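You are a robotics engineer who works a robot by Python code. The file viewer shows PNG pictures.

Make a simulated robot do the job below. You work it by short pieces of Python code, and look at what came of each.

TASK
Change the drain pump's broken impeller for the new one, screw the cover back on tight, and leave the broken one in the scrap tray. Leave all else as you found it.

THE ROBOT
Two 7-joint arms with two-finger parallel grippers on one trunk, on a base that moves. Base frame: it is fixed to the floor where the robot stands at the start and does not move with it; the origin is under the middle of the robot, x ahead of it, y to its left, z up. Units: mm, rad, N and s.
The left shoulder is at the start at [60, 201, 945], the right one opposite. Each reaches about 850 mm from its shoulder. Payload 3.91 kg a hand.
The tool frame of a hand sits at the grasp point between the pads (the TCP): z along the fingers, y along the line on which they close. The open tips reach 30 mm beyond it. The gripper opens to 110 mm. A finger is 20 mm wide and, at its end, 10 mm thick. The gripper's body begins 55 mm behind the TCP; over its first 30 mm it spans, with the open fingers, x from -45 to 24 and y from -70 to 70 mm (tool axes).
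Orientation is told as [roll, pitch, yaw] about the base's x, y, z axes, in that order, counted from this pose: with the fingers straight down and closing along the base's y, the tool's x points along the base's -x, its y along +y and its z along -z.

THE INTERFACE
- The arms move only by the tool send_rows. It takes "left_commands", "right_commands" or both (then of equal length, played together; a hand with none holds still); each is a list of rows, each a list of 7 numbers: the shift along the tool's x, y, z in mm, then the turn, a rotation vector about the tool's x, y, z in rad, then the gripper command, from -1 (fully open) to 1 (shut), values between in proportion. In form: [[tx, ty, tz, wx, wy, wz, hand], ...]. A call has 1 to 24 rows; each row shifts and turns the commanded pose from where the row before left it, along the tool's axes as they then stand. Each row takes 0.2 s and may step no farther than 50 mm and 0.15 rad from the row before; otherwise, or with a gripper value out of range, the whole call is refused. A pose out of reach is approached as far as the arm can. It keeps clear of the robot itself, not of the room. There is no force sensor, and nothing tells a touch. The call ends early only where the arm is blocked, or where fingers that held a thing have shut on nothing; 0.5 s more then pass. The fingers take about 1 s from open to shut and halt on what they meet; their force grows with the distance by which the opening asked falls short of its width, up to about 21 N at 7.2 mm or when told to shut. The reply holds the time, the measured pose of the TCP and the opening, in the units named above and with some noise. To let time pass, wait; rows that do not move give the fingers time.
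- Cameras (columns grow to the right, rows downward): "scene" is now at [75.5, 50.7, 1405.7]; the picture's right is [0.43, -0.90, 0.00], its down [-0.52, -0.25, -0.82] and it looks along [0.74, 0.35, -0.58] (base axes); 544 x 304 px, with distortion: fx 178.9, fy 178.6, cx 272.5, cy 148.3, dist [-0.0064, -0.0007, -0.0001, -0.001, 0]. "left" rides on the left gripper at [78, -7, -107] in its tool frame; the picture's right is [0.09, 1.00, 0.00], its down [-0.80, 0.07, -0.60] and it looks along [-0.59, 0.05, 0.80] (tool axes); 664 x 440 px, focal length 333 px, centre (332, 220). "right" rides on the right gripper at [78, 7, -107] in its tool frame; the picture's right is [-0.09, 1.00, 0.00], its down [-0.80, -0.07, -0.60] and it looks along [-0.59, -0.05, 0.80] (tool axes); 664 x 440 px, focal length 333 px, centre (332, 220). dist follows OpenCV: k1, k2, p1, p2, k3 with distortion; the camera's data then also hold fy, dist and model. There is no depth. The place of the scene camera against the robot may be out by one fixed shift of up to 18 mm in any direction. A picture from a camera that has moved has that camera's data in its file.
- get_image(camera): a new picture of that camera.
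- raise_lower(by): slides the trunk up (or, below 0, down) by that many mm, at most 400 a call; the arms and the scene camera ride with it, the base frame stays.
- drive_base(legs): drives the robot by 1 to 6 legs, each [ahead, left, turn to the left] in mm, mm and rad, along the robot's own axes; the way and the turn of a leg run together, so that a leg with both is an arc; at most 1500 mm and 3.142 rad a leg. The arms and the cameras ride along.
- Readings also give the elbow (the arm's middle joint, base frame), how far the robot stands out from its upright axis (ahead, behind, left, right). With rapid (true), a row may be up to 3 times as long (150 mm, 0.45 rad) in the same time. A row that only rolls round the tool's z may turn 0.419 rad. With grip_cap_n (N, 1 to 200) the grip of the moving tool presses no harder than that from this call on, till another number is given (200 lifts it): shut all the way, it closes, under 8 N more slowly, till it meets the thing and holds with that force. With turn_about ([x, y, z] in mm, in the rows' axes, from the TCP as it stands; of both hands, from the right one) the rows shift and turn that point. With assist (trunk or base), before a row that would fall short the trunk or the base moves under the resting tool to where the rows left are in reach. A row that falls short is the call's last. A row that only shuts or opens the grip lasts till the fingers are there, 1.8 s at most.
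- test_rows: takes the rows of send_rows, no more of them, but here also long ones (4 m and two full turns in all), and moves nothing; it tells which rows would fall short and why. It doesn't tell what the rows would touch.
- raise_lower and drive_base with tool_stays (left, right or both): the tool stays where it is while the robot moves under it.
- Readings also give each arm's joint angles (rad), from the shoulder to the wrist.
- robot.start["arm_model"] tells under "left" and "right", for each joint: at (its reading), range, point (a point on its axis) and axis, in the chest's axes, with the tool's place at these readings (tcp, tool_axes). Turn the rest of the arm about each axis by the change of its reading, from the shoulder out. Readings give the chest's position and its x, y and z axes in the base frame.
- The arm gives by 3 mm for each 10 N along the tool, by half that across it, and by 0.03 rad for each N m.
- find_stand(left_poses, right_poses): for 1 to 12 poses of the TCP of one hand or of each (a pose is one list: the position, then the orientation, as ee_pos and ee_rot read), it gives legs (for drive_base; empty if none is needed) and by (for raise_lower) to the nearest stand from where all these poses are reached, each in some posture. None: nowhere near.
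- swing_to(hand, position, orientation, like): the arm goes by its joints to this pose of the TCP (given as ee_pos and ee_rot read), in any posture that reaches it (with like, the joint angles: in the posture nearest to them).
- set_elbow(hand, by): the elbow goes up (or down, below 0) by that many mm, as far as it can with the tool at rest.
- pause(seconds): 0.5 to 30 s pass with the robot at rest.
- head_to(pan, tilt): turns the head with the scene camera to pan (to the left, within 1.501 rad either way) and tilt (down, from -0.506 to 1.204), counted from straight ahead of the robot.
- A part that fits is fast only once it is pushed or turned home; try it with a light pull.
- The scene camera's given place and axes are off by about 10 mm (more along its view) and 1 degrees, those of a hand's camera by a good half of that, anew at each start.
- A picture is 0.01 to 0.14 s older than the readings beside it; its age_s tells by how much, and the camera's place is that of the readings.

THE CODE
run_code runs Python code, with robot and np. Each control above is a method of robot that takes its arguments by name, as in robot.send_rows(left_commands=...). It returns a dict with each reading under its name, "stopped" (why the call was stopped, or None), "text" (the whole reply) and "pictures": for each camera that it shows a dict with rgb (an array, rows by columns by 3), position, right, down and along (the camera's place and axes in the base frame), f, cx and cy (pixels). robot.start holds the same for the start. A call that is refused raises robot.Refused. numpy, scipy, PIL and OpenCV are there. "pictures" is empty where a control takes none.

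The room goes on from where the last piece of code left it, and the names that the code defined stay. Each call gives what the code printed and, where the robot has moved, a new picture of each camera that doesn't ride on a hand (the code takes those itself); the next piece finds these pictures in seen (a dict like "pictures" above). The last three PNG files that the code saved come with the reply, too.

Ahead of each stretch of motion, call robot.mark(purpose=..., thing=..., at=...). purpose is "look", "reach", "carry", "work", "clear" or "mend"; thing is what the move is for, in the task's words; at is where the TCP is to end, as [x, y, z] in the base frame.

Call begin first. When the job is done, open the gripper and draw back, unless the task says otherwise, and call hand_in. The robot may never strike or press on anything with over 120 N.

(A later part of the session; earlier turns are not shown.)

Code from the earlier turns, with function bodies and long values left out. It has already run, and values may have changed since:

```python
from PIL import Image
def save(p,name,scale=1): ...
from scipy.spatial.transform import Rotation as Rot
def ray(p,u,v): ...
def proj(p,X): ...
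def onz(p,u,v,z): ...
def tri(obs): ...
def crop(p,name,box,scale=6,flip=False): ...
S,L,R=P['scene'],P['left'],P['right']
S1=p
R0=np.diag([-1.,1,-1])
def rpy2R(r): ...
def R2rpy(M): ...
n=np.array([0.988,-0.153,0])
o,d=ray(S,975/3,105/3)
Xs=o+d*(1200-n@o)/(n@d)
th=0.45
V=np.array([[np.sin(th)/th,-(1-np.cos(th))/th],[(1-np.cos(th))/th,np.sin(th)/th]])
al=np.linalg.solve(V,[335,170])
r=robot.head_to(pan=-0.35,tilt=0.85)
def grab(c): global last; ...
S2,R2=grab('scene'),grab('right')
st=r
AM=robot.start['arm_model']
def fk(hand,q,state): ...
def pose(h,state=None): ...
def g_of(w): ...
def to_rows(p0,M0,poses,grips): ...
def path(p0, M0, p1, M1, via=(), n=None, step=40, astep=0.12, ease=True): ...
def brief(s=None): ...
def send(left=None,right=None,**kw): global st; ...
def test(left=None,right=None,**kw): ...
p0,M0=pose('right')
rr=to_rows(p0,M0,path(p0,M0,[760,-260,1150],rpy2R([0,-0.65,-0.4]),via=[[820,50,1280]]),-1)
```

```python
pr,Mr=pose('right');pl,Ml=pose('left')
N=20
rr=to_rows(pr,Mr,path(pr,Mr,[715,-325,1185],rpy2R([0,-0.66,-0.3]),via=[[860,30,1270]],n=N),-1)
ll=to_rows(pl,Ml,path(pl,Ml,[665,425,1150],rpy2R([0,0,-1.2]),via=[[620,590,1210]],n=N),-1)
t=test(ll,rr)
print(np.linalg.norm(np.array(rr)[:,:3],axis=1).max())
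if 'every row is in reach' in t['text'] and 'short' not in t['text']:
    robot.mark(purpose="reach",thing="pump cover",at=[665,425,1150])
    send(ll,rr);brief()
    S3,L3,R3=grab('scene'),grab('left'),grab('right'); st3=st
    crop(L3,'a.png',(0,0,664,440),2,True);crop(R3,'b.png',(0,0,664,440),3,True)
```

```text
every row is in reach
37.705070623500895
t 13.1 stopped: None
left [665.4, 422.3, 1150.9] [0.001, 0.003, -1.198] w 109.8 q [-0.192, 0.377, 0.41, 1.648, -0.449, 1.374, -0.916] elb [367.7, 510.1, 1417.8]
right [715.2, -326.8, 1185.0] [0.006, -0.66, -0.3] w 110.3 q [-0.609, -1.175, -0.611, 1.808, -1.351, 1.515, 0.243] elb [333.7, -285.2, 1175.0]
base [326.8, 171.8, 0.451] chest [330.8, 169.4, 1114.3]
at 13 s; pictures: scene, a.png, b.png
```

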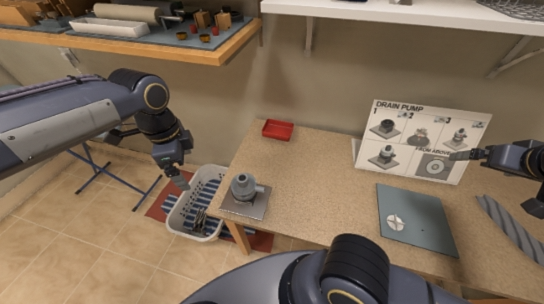

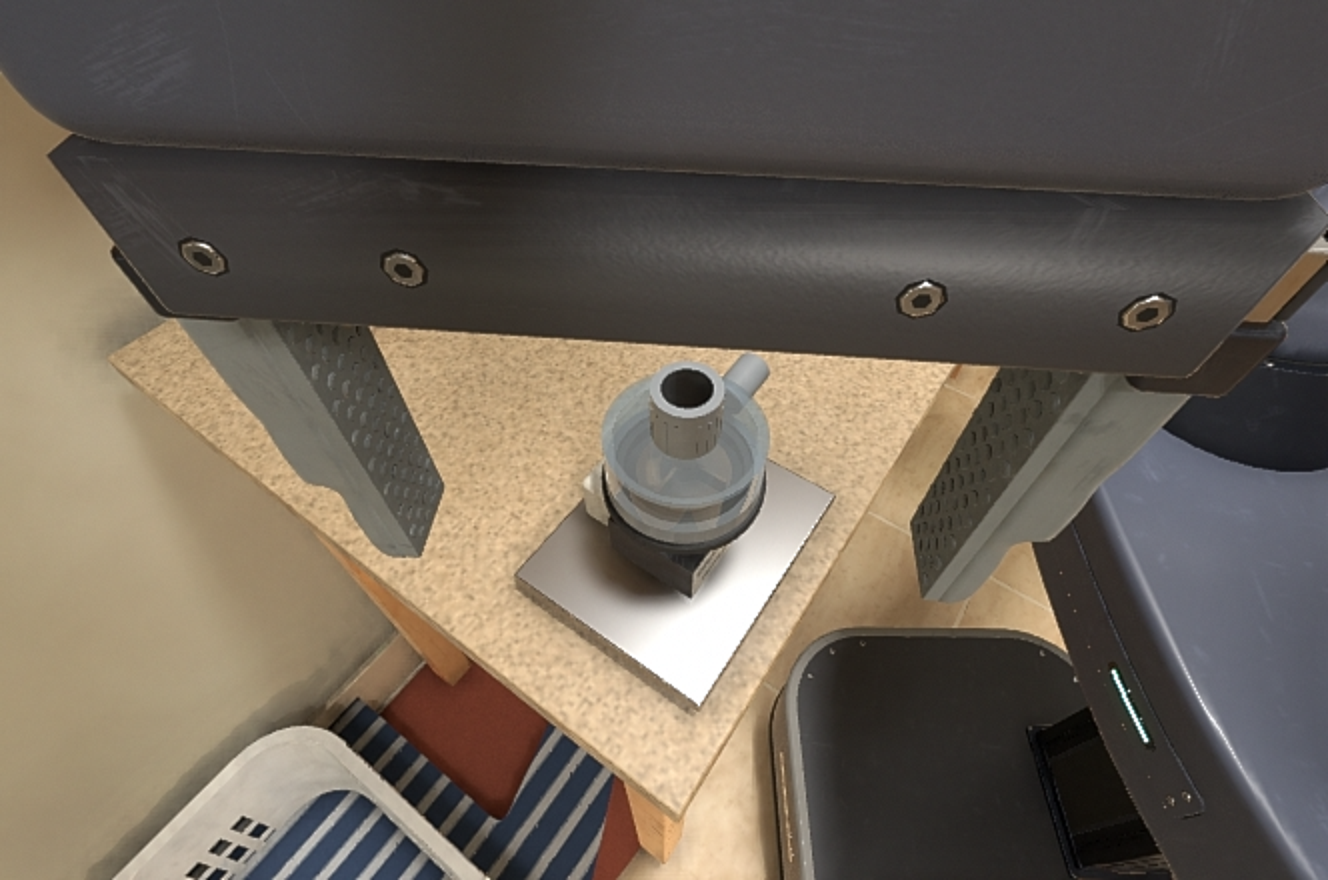

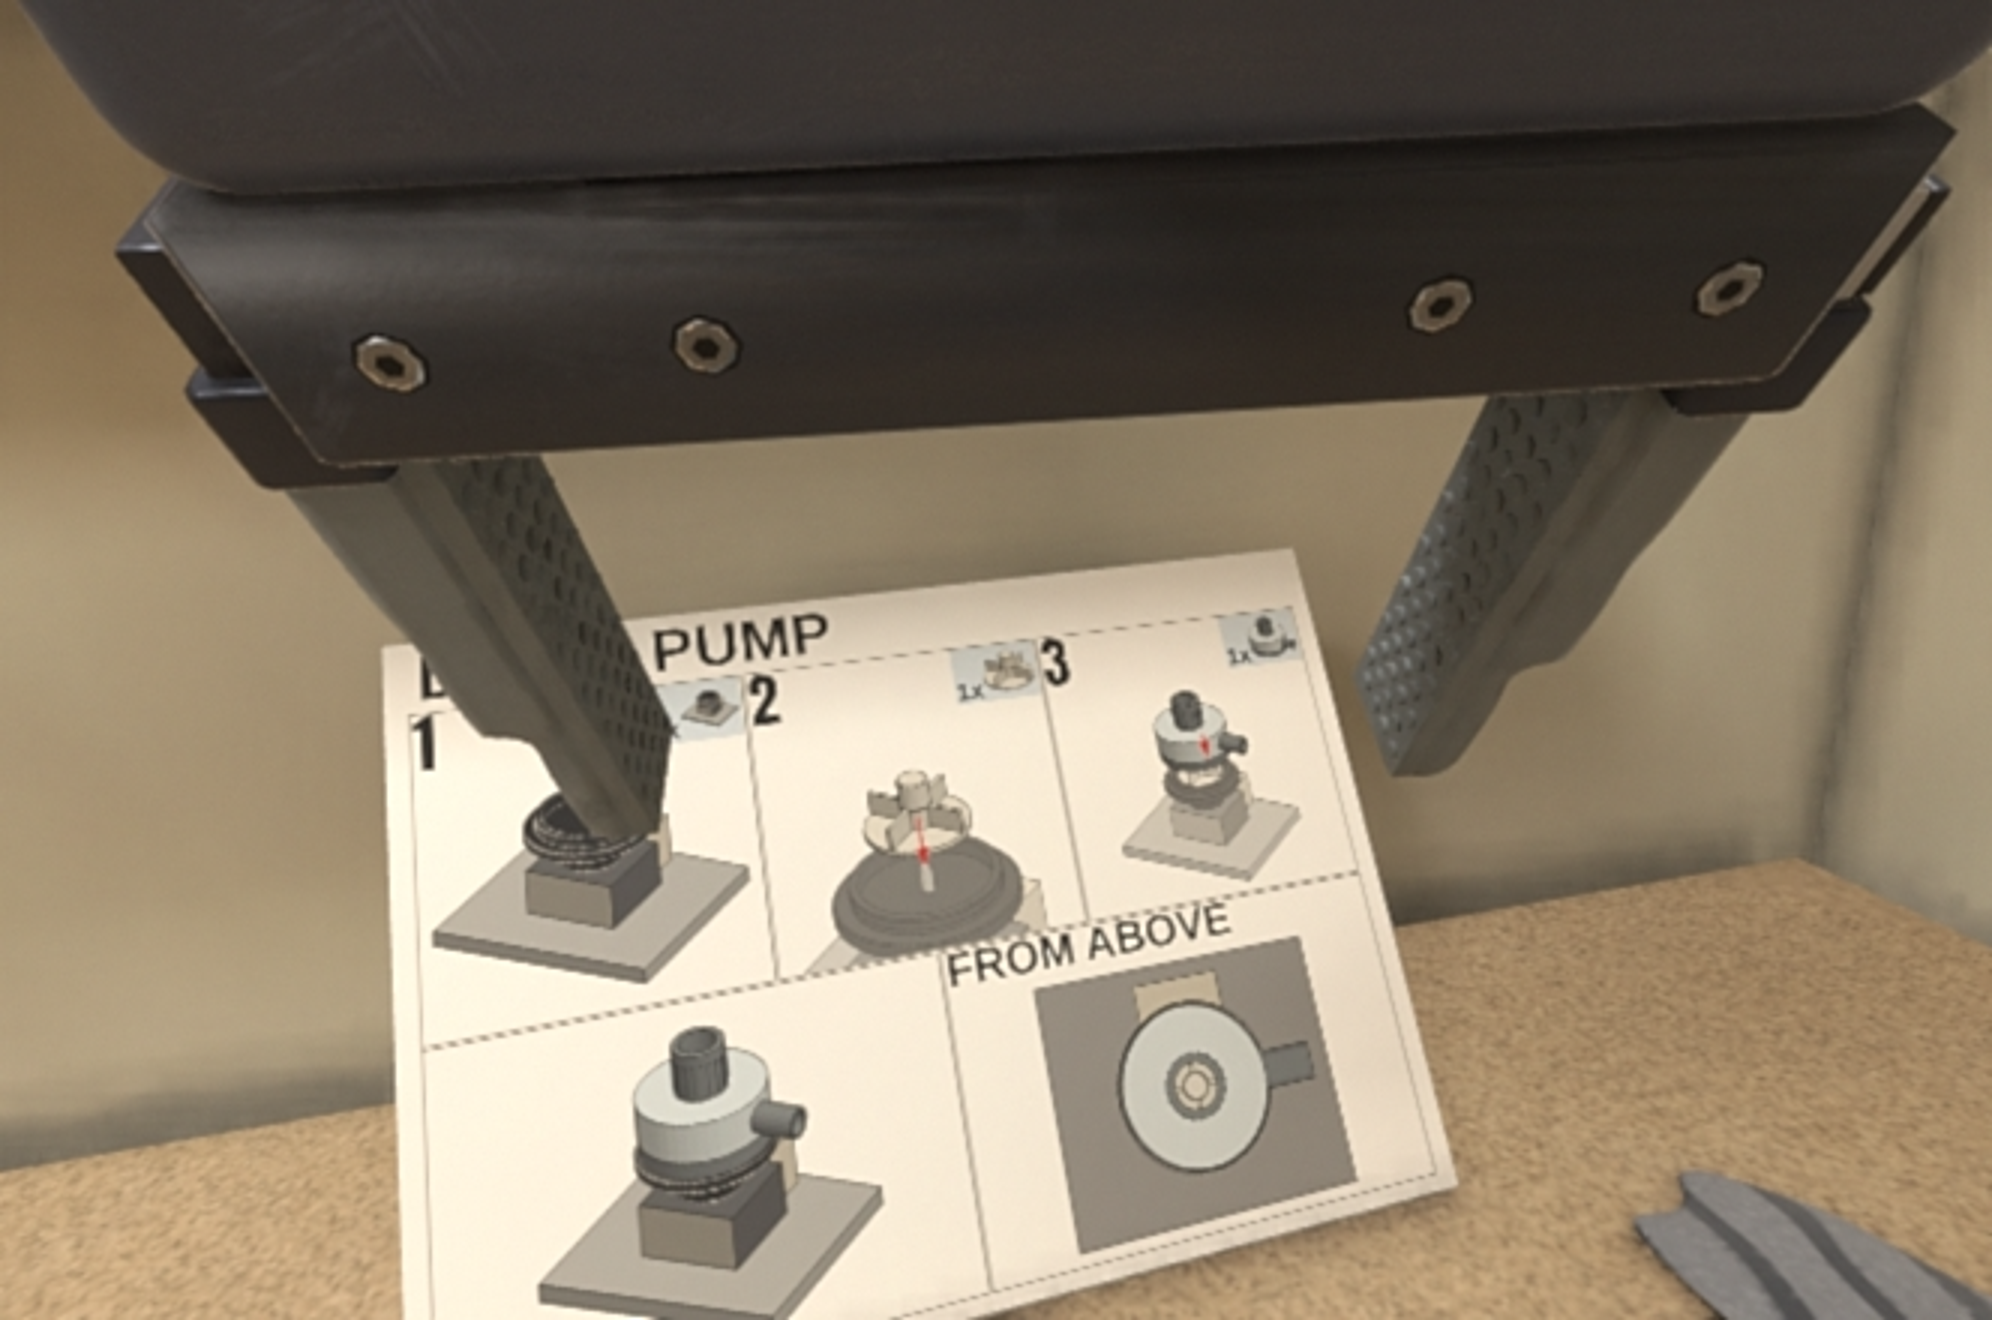

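```python
def grabn(c,n=6):
    ps=[grab(c) for _ in range(n)]
    p=dict(ps[-1]); p['rgb']=np.mean([q['rgb'].astype(float) for q in ps],0).round().astype(np.uint8)
    for k in ('position','right','down','along'): p[k]=np.mean([q[k] for q in ps],0)
    return p
L3,R3,S3=grabn('left'),grabn('right'),grabn('scene')
crop(R3,'a.png',(215,110,405,245),8,True)
crop(L3,'b.png',(235,75,415,275),7,True)
crop(S3,'c.png',(360,170,480,270),10)
print(L3['position'],last['text'])
```

```text
[ 630.9  491.1 1258.3] taken
at 13 s; pictures: a.png, b.png, c.png
```

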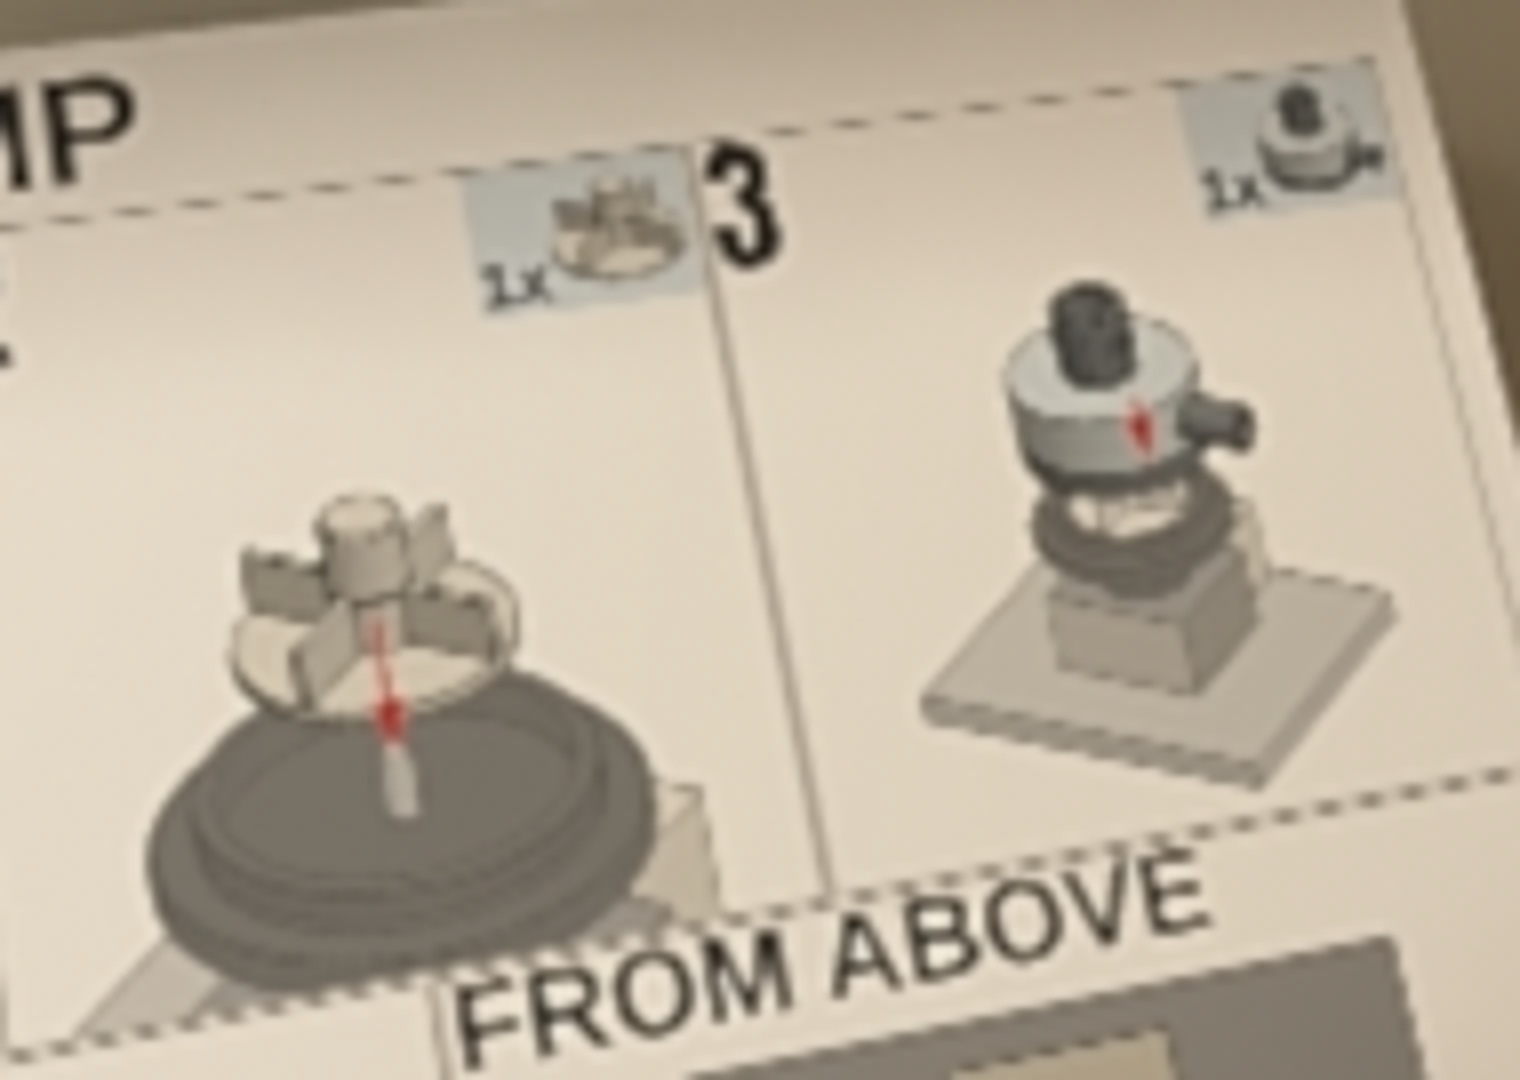

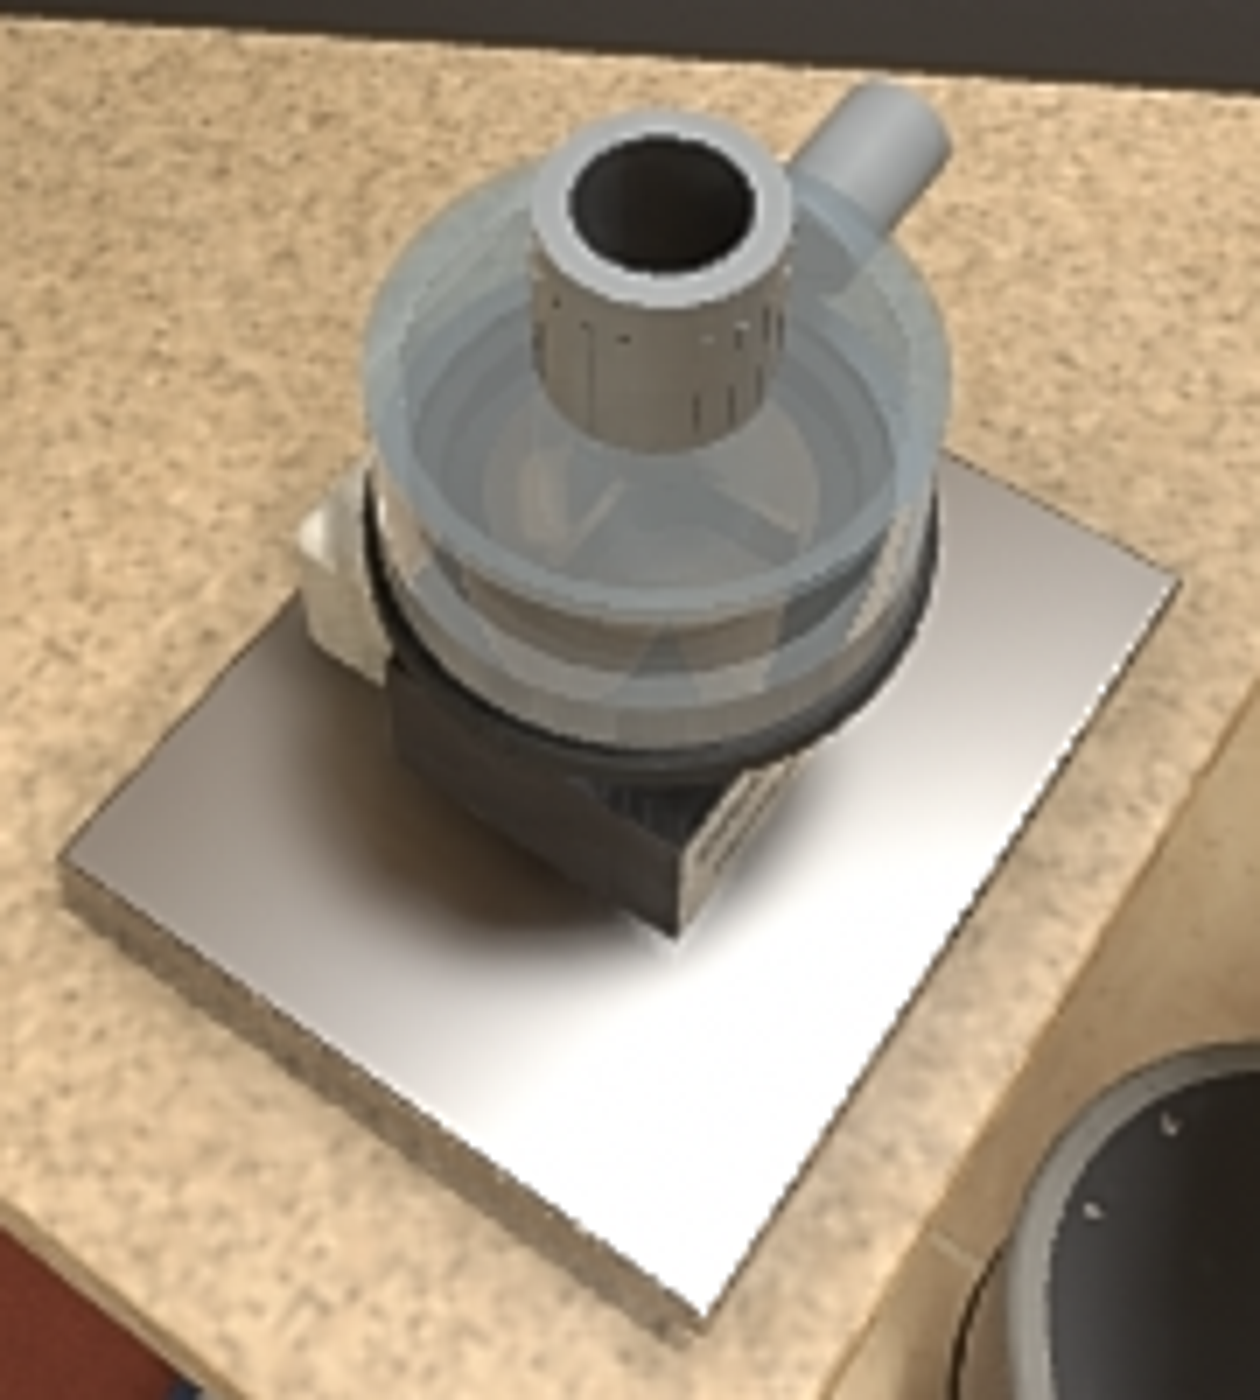

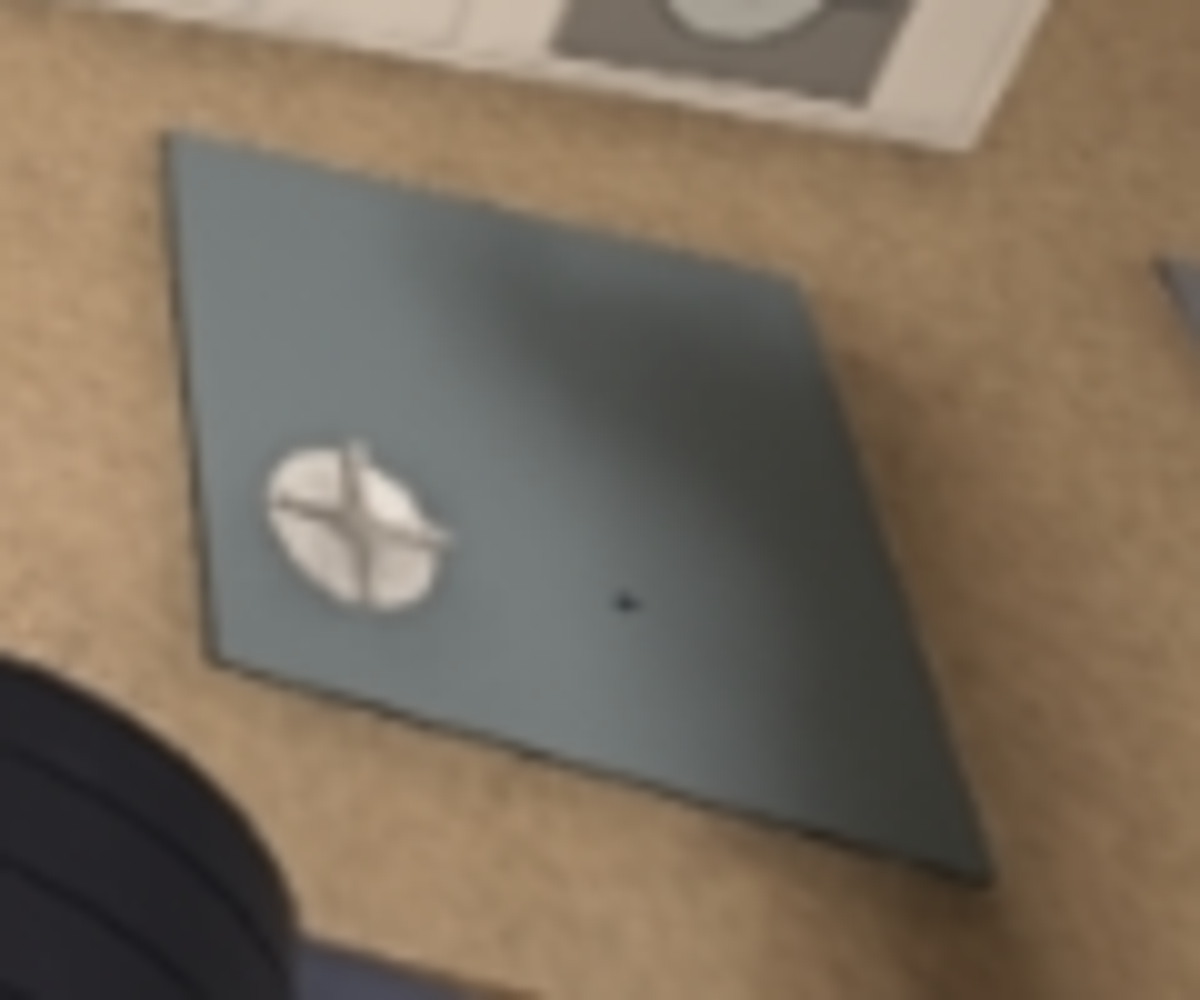

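```python
def fl(box,s,X,Y): return box[2]-X/s, box[3]-Y/s
bL=(235,75,415,275); bR=(210,0,380,130)
print(tri([(L3,*fl(bL,7,663,205)),(R2,*fl(bR,8,787,372))]))
print(tri([(L3,*fl(bL,7,704,1319)),(R2,*fl(bR,8,181,657))]))
print(tri([(L3,*fl(bL,7,58,859)),(R2,*fl(bR,8,499,70))]))
X=tri([(L3,*fl(bL,7,663,205)),(R2,*fl(bR,8,787,372))])[0]
pl,Ml=pose('left')
tgt=[float(X[0]),float(X[1]),float(X[2]+62)]
ll=to_rows(pl,Ml,path(pl,Ml,tgt,rpy2R([0,0,-3.0]),via=[[700,320,1150]],astep=0.14),-1)
t=test(ll)
if t['text'].strip()=='every row is in reach' and 1020<X[2]<1055:
    robot.mark(purpose="reach",thing="pump cover",at=tgt)
    send(ll);brief();print(tgt)
    L4=grabn('left'); st4=st
    crop(L4,'a.png',(0,0,664,440),2,True)
```

```text
(array([ 722.978,  289.08 , 1003.207]), [4.3, 4.3])
(array([665.889, 386.305, 847.289]), [5.9, 5.9])
(array([812.244, 364.125, 840.911]), [4.1, 4.1])
every row is in reach
at 13 s; pictures: scene
```

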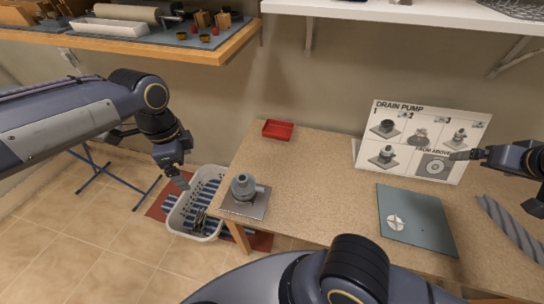

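```python
from PIL import ImageDraw
def overlay(p,box,scale,pts=(),lines=(),flip=False,name=None,gain=1):
    rgb=np.clip(p['rgb'].astype(float)*gain,0,255).astype(np.uint8)
    im=Image.fromarray(rgb).crop(box); im=im.resize((im.width*scale,im.height*scale),Image.BICUBIC)
    d=ImageDraw.Draw(im)
    for u,v in pts:
        x,y=(u-box[0])*scale,(v-box[1])*scale; d.ellipse([x-3,y-3,x+3,y+3],outline=(255,0,0))
    for i,l in enumerate(lines):
        d.line([((u-box[0])*scale,(v-box[1])*scale) for u,v in l],fill=[(255,0,0),(0,255,0),(0,80,255),(255,0,255),(0,255,255)][i%5])
    if flip: im=im.rotate(180)
    if name: im.save(name)
    return im
def hcat(ims,name):
    W=sum(i.width for i in ims);H=max(i.height for i in ims);o=Image.new('RGB',(W,H));x=0
    for i in ims:o.paste(i,(x,0));x+=i.width
    o.save(name)
for h,p,nm in (('left',L3,'a.png'),('right',R3,'b.png')):
    pp,M=pose(h,st3)
    print(h,'cam in tool',M.T@(p['position']-pp),M.T@p['right'],M.T@p['along'])
    tips=np.array([[x,y,30] for y in(-55,55) for x in (10,-10)])
    uv=proj(p,pp+tips@M.T);print(uv)
    hcat([overlay(p,(140,120,240,260),8,uv),overlay(p,(420,120,520,260),8,uv)],nm)
```

```text
left cam in tool [  76.962   -6.965 -107.177] [ 0.089  0.996 -0.   ] [-0.592  0.053  0.804]
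[[210.343 149.331]
 [215.65  188.101]
 [453.125 169.162]
 [440.844 205.14 ]]
right cam in tool [  76.675    8.184 -106.423] [-0.088  0.996  0.   ] [-0.593 -0.053  0.804]
[[207.419 168.977]
 [219.964 205.115]
 [451.33  149.386]
 [446.096 188.31 ]]
at 13 s; pictures: a.png, b.png
```

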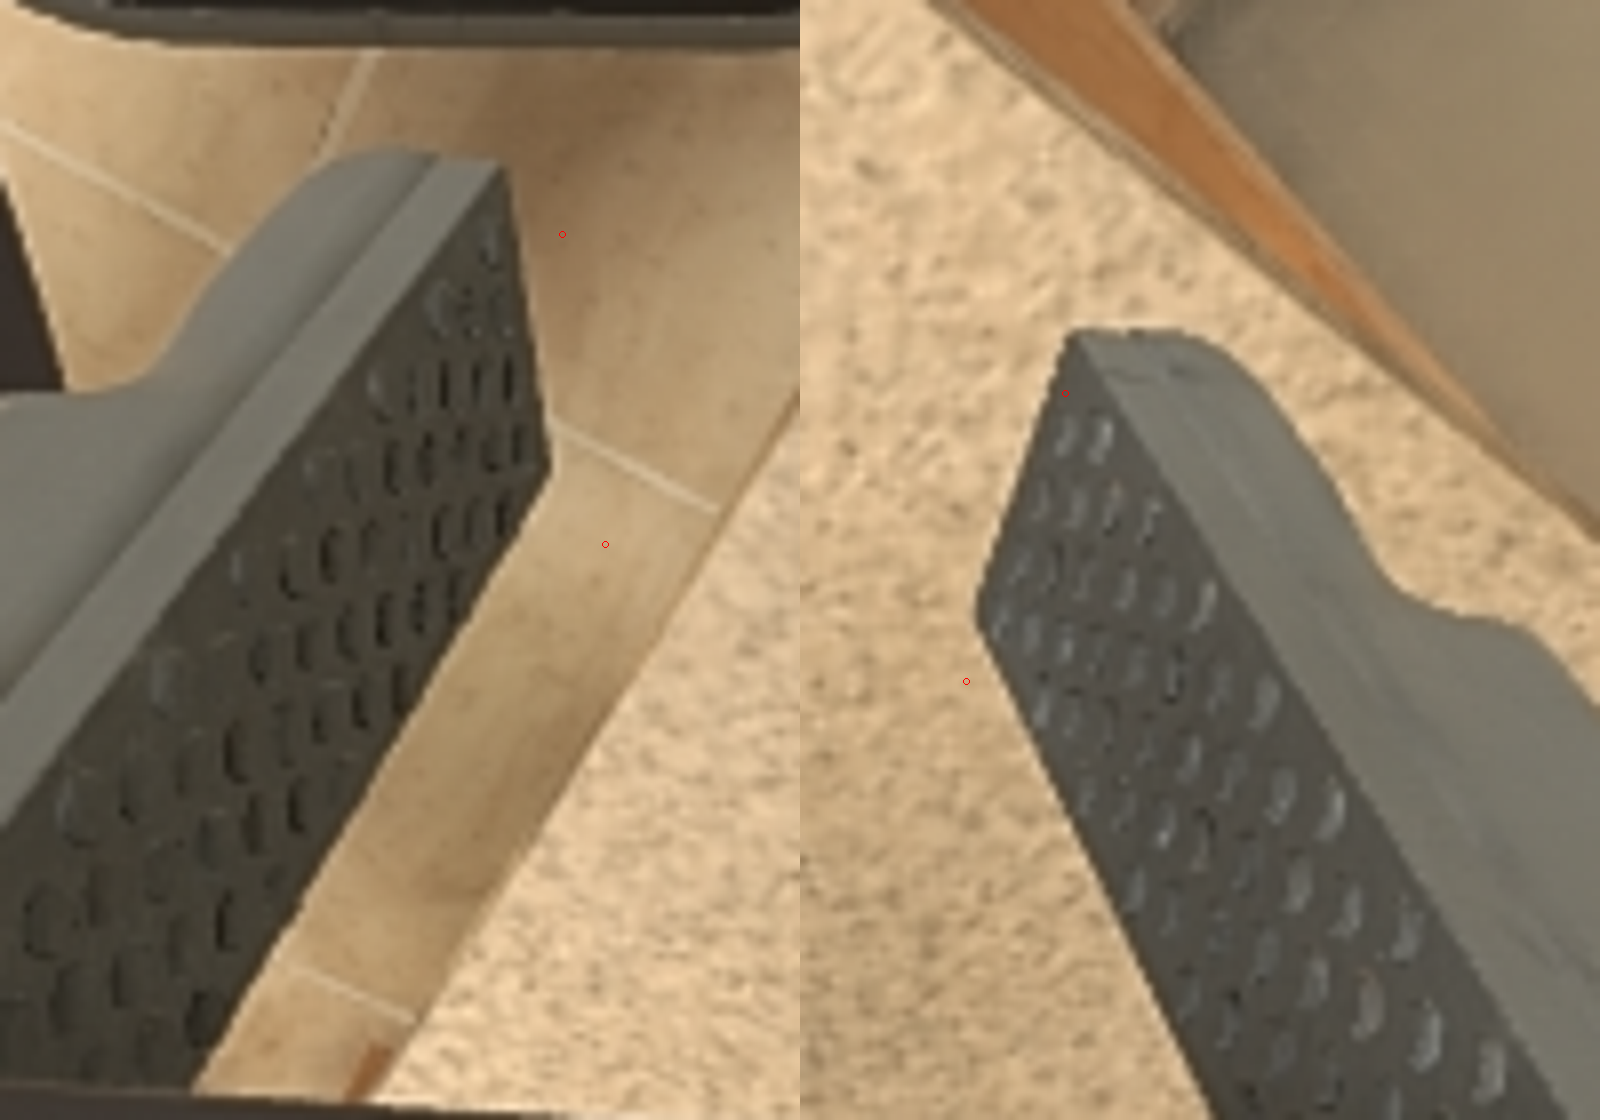

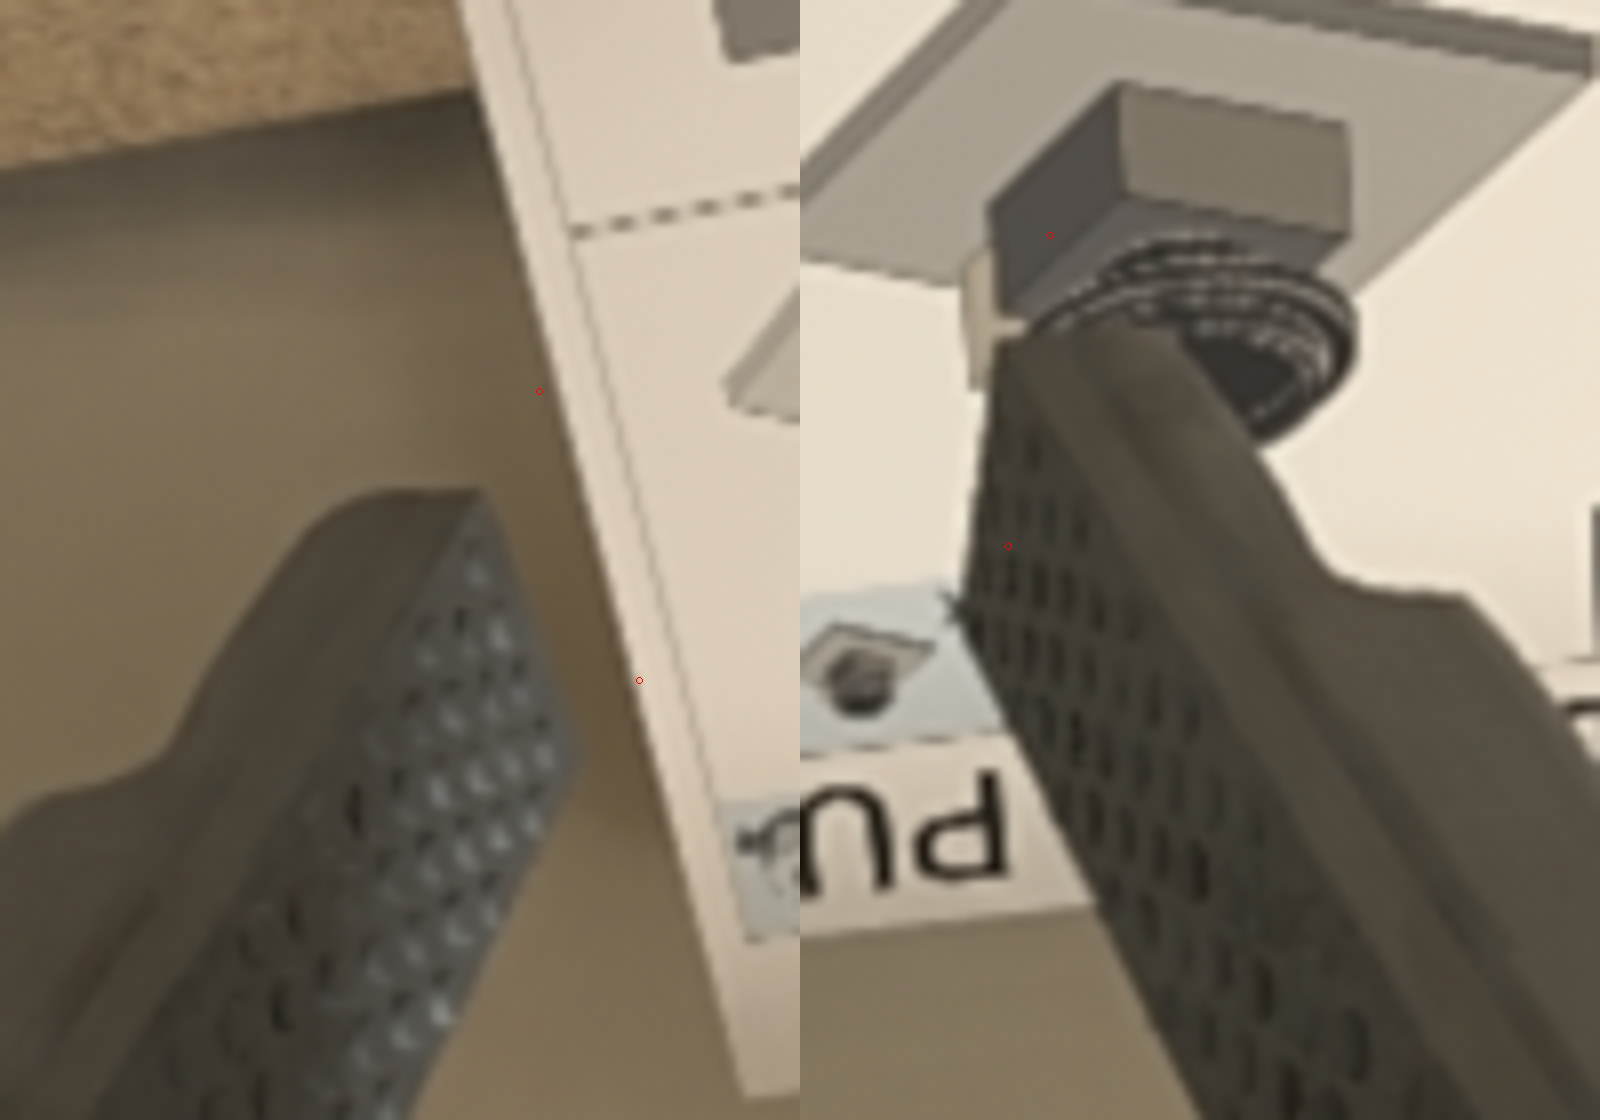

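```python
from scipy.optimize import least_squares
def camM(p):
    C=np.stack([p['right'],p['down'],p['along']],1);U,_,Vt=np.linalg.svd(C);return U@Vt
NOM={}
for h,p,y in (('left',L3,-7),('right',R3,7)):
    s=-np.sign(y)
    rt=np.array([0.0885*s,0.996,0]);rt/=np.linalg.norm(rt)
    al=np.array([-0.5925,0.0527*s,0.804]);al-=rt*(al@rt);al/=np.linalg.norm(al)
    NOM[h]=(np.array([78.,y,-107]),np.stack([rt,np.cross(al,rt),al],1))
def tool_of(p):
    t,Cm=NOM[p['cam']];M=camM(p)@Cm.T;return p['position']-M@t,M
for p in (L,L3):p['cam']='left'
for p in (R,R2,R3):p['cam']='right'
for p in (S,S1,S2,S3):p['cam']='scene'
_g=grabn
def shot(c,n=5):
    p=_g(c,n);p['cam']=c;return p
CAL={c:np.zeros(6) for c in ('left','right','scene')}
def fix(p,cal=None):
    d=(cal or CAL)[p['cam']];C=camM(p);q=dict(p)
    q['position']=p['position']+C@d[:3];C2=C@Rot.from_rotvec(d[3:]).as_matrix()
    q['right'],q['down'],q['along']=C2.T;return q
def toolcam(h):
    t,Cm=NOM[h];return dict(cam=h,position=t,right=Cm[:,0],down=Cm[:,1],along=Cm[:,2],f=333.1,cx=332.,cy=220.)
ims=[]
scr={'left':[(90.5,283.5),(203,290),(462,305),(562.5,311)],'right':[(87.5,344),(184,338),(428.5,324.5),(533.5,318.5)]}
for h,p in (('left',L3),('right',R3)):
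    hcat([overlay(p,(int(u)-18,int(v)-15,int(u)+18,int(v)+15),10,[(u,v)],gain=1.6) for u,v in scr[h]],h+'.png')
TIP={'left':[(202.9,140.3),(209.1,179.0),(454.1,161.3),(441.6,197.5)],'right':[(200.4,181.1),(213,215.25),(444.4,162.75),(440.25,199)]}
tips=np.array([[x,y,30.] for y in(-55,55) for x in (10,-10)])
OBS={'inlet':[(L3,*fl(bL,7,663,205)),(R2,*fl(bR,8,787,372)),(S2,728/3,533/3),(S,854/3,381/3),(S1,660/3,16/3)],
 'A':[(L3,*fl(bL,7,704,1319)),(R2,*fl(bR,8,181,657)),(R,1149/2,456/2),(S,781/3,468/3),(S1,607/3,162/3),(S2,660/3,627/3)],
 'D':[(L3,*fl(bL,7,58,859)),(R2,*fl(bR,8,499,70))],
 'C':[(R2,*fl(bR,8,1214,461)),(R,903/2,566/2),(S,917/3,459/3),(S1,762/3,121/3),(S2,817/3,563/3)],
 'B':[(L3,*fl(bL,7,1181,579)),(S,877/3,505/3),(S1,728/3,183/3),(S2,790/3,658/3)],
 'far':[(L3,664-107/2,440-357/2),(R2,513/2,535/2),(S2,768/3,356/3)]}
EXTRA=[]
def ba(verbose=True):
    global CAL,PT
    names=list(OBS)
    x0=np.r_[CAL['left'],CAL['right'],CAL['scene'],[24,22,40,-65],np.concatenate([tri([(fix(p),u,v) for p,u,v in OBS[k]])[0] for k in names])]
    def res(x):
        cal={'left':x[:6],'right':x[6:12],'scene':x[12:18]};r=[]
        sx,y1,y2,sz=x[18:22]
        for h in('left','right'):
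            r+=list(cal[h][:3]/3.5)+list(cal[h][3:]/0.007)
            q=fix(toolcam(h),cal)
            r+=list(((proj(q,tips)-TIP[h])/0.7).ravel())
            r+=list(((proj(q,[[sx,-y2,sz],[sx,-y1,sz],[sx,y1,sz],[sx,y2,sz]])-scr[h])/0.7).ravel())
        r+=list(cal['scene'][:3]/10)+list(cal['scene'][3:]/0.015)
        for i,k in enumerate(names):
            for p,u,v in OBS[k]:
                r+=list((proj(fix(p,cal),x[22+3*i:25+3*i])-(u,v))/(0.8 if p['cam']=='scene' else 0.6))
        return np.array(r)
    s=least_squares(res,x0,loss='soft_l1',x_scale='jac');x=s.x
    CAL={'left':x[:6],'right':x[6:12],'scene':x[12:18]}
    PT={k:x[22+3*i:25+3*i] for i,k in enumerate(names)}
    sd=np.sqrt(np.diag(np.linalg.inv(s.jac.T@s.jac)))
    if verbose:
        print('cost',s.cost,CAL,'screws',x[18:22])
        for h in('left','right'):print(h,(proj(fix(toolcam(h)),tips)-TIP[h]).ravel())
        for i,k in enumerate(names):print(k,PT[k].round(1),'sd',sd[22+3*i:25+3*i].round(1),[round(float(np.linalg.norm(proj(fix(p),PT[k])-(u,v))),1) for p,u,v in OBS[k]])
ba()
```

```text
cost 16.770682963662452 {'left': array([ 1.425,  3.117,  5.198, -0.004, -0.001,  0.   ]), 'right': array([ 3.436, -4.308,  1.471,  0.002,  0.006,  0.001]), 'scene': array([ 0.694,  7.898, 20.734, -0.006,  0.003, -0.006])} screws [ 21.809  25.35   46.172 -61.681]
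left [ 0.201 -0.083  0.156  1.791  0.053 -0.56  -0.183  0.83 ]
right [-0.077 -0.586  0.34   0.732  0.055 -1.683 -0.571  0.14 ]
inlet [ 717.9  294.7 1015. ] sd [0.8 1.  1.8] [0.1, 0.1, 0.3, 0.5, 0.4]
A [662.9 387.  865.5] sd [0.9 1.  1.8] [0.5, 0.7, 0.3, 0.5, 0.7, 0.7]
D [798.8 367.4 870.7] sd [2.  1.2 4.8] [0.0, 0.0]
C [772.8 200.5 869.5] sd [1.7 1.4 2.2] [0.5, 0.5, 0.5, 0.2, 0.8]
B [637.4 220.9 870. ] sd [1.1 2.  3. ] [0.3, 0.9, 0.9, 0.4]
far [1218.1  349.   854.2] sd [7.5 1.7 5.8] [0.2, 0.2, 1.4]
at 13 s; pictures: left.png, right.png
```

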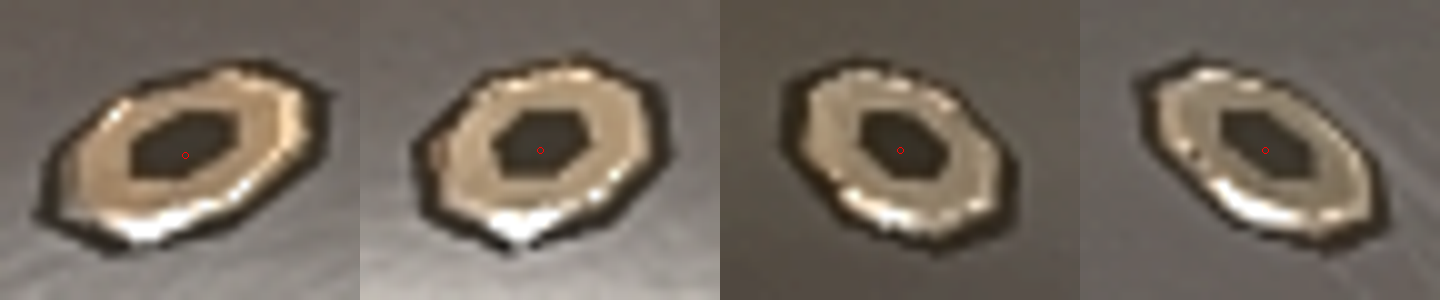

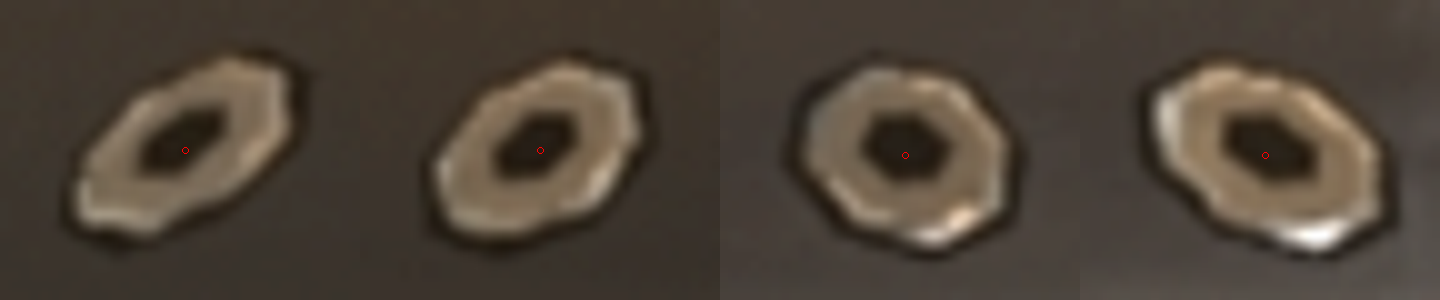

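```python
scr={'left':[(90.4,282.5),(203.1,289.4),(462.2,304.5),(562.3,310.6)],'right':[(87.3,343.2),(183.5,337.7),(428.5,323.8),(533.7,317.8)]}
ba(False);print(PT['inlet'])
pl,Ml=pose('left')
tgt=[718,294.7,1070.]
ll=to_rows(pl,Ml,path(pl,Ml,tgt,rpy2R([0,0,-2.95]),via=[[712,305,1140]],astep=0.14),g_of(70))
t=test(ll)
if t['text'].strip()=='every row is in reach':
    robot.mark(purpose="reach",thing="pump cover",at=tgt)
    send(ll);brief()
    L4=shot('left'); st4=st
    print(tool_of(L4)[0],R2rpy(tool_of(L4)[1]))
    overlay(L4,(0,0,664,440),2,proj(fix(L4),[PT[k] for k in PT]),name='a.png')
    overlay(L4,(220,20,450,240),6,proj(fix(L4),[PT[k] for k in PT]),name='b.png')
```

```text
[ 717.987  294.652 1014.946]
every row is in reach
t 16.4 stopped: None
left [716.1, 296.0, 1068.7] [-0.001, -0.004, -2.954] w 70.0 q [-0.246, 0.796, 0.703, 1.587, -0.737, 1.306, -2.204] elb [493.7, 502.6, 1357.6]
right [715.2, -326.3, 1185.3] [0.006, -0.66, -0.3] w 110.3 q [-0.607, -1.175, -0.607, 1.81, -1.349, 1.515, 0.244] elb [333.8, -285.5, 1176.3]
base [326.8, 171.7, 0.451] chest [331.2, 169.2, 1114.3]
[ 717.587  295.791 1069.199] [ 0.    -0.003 -2.955]
at 16 s; pictures: scene, a.png, b.png
```

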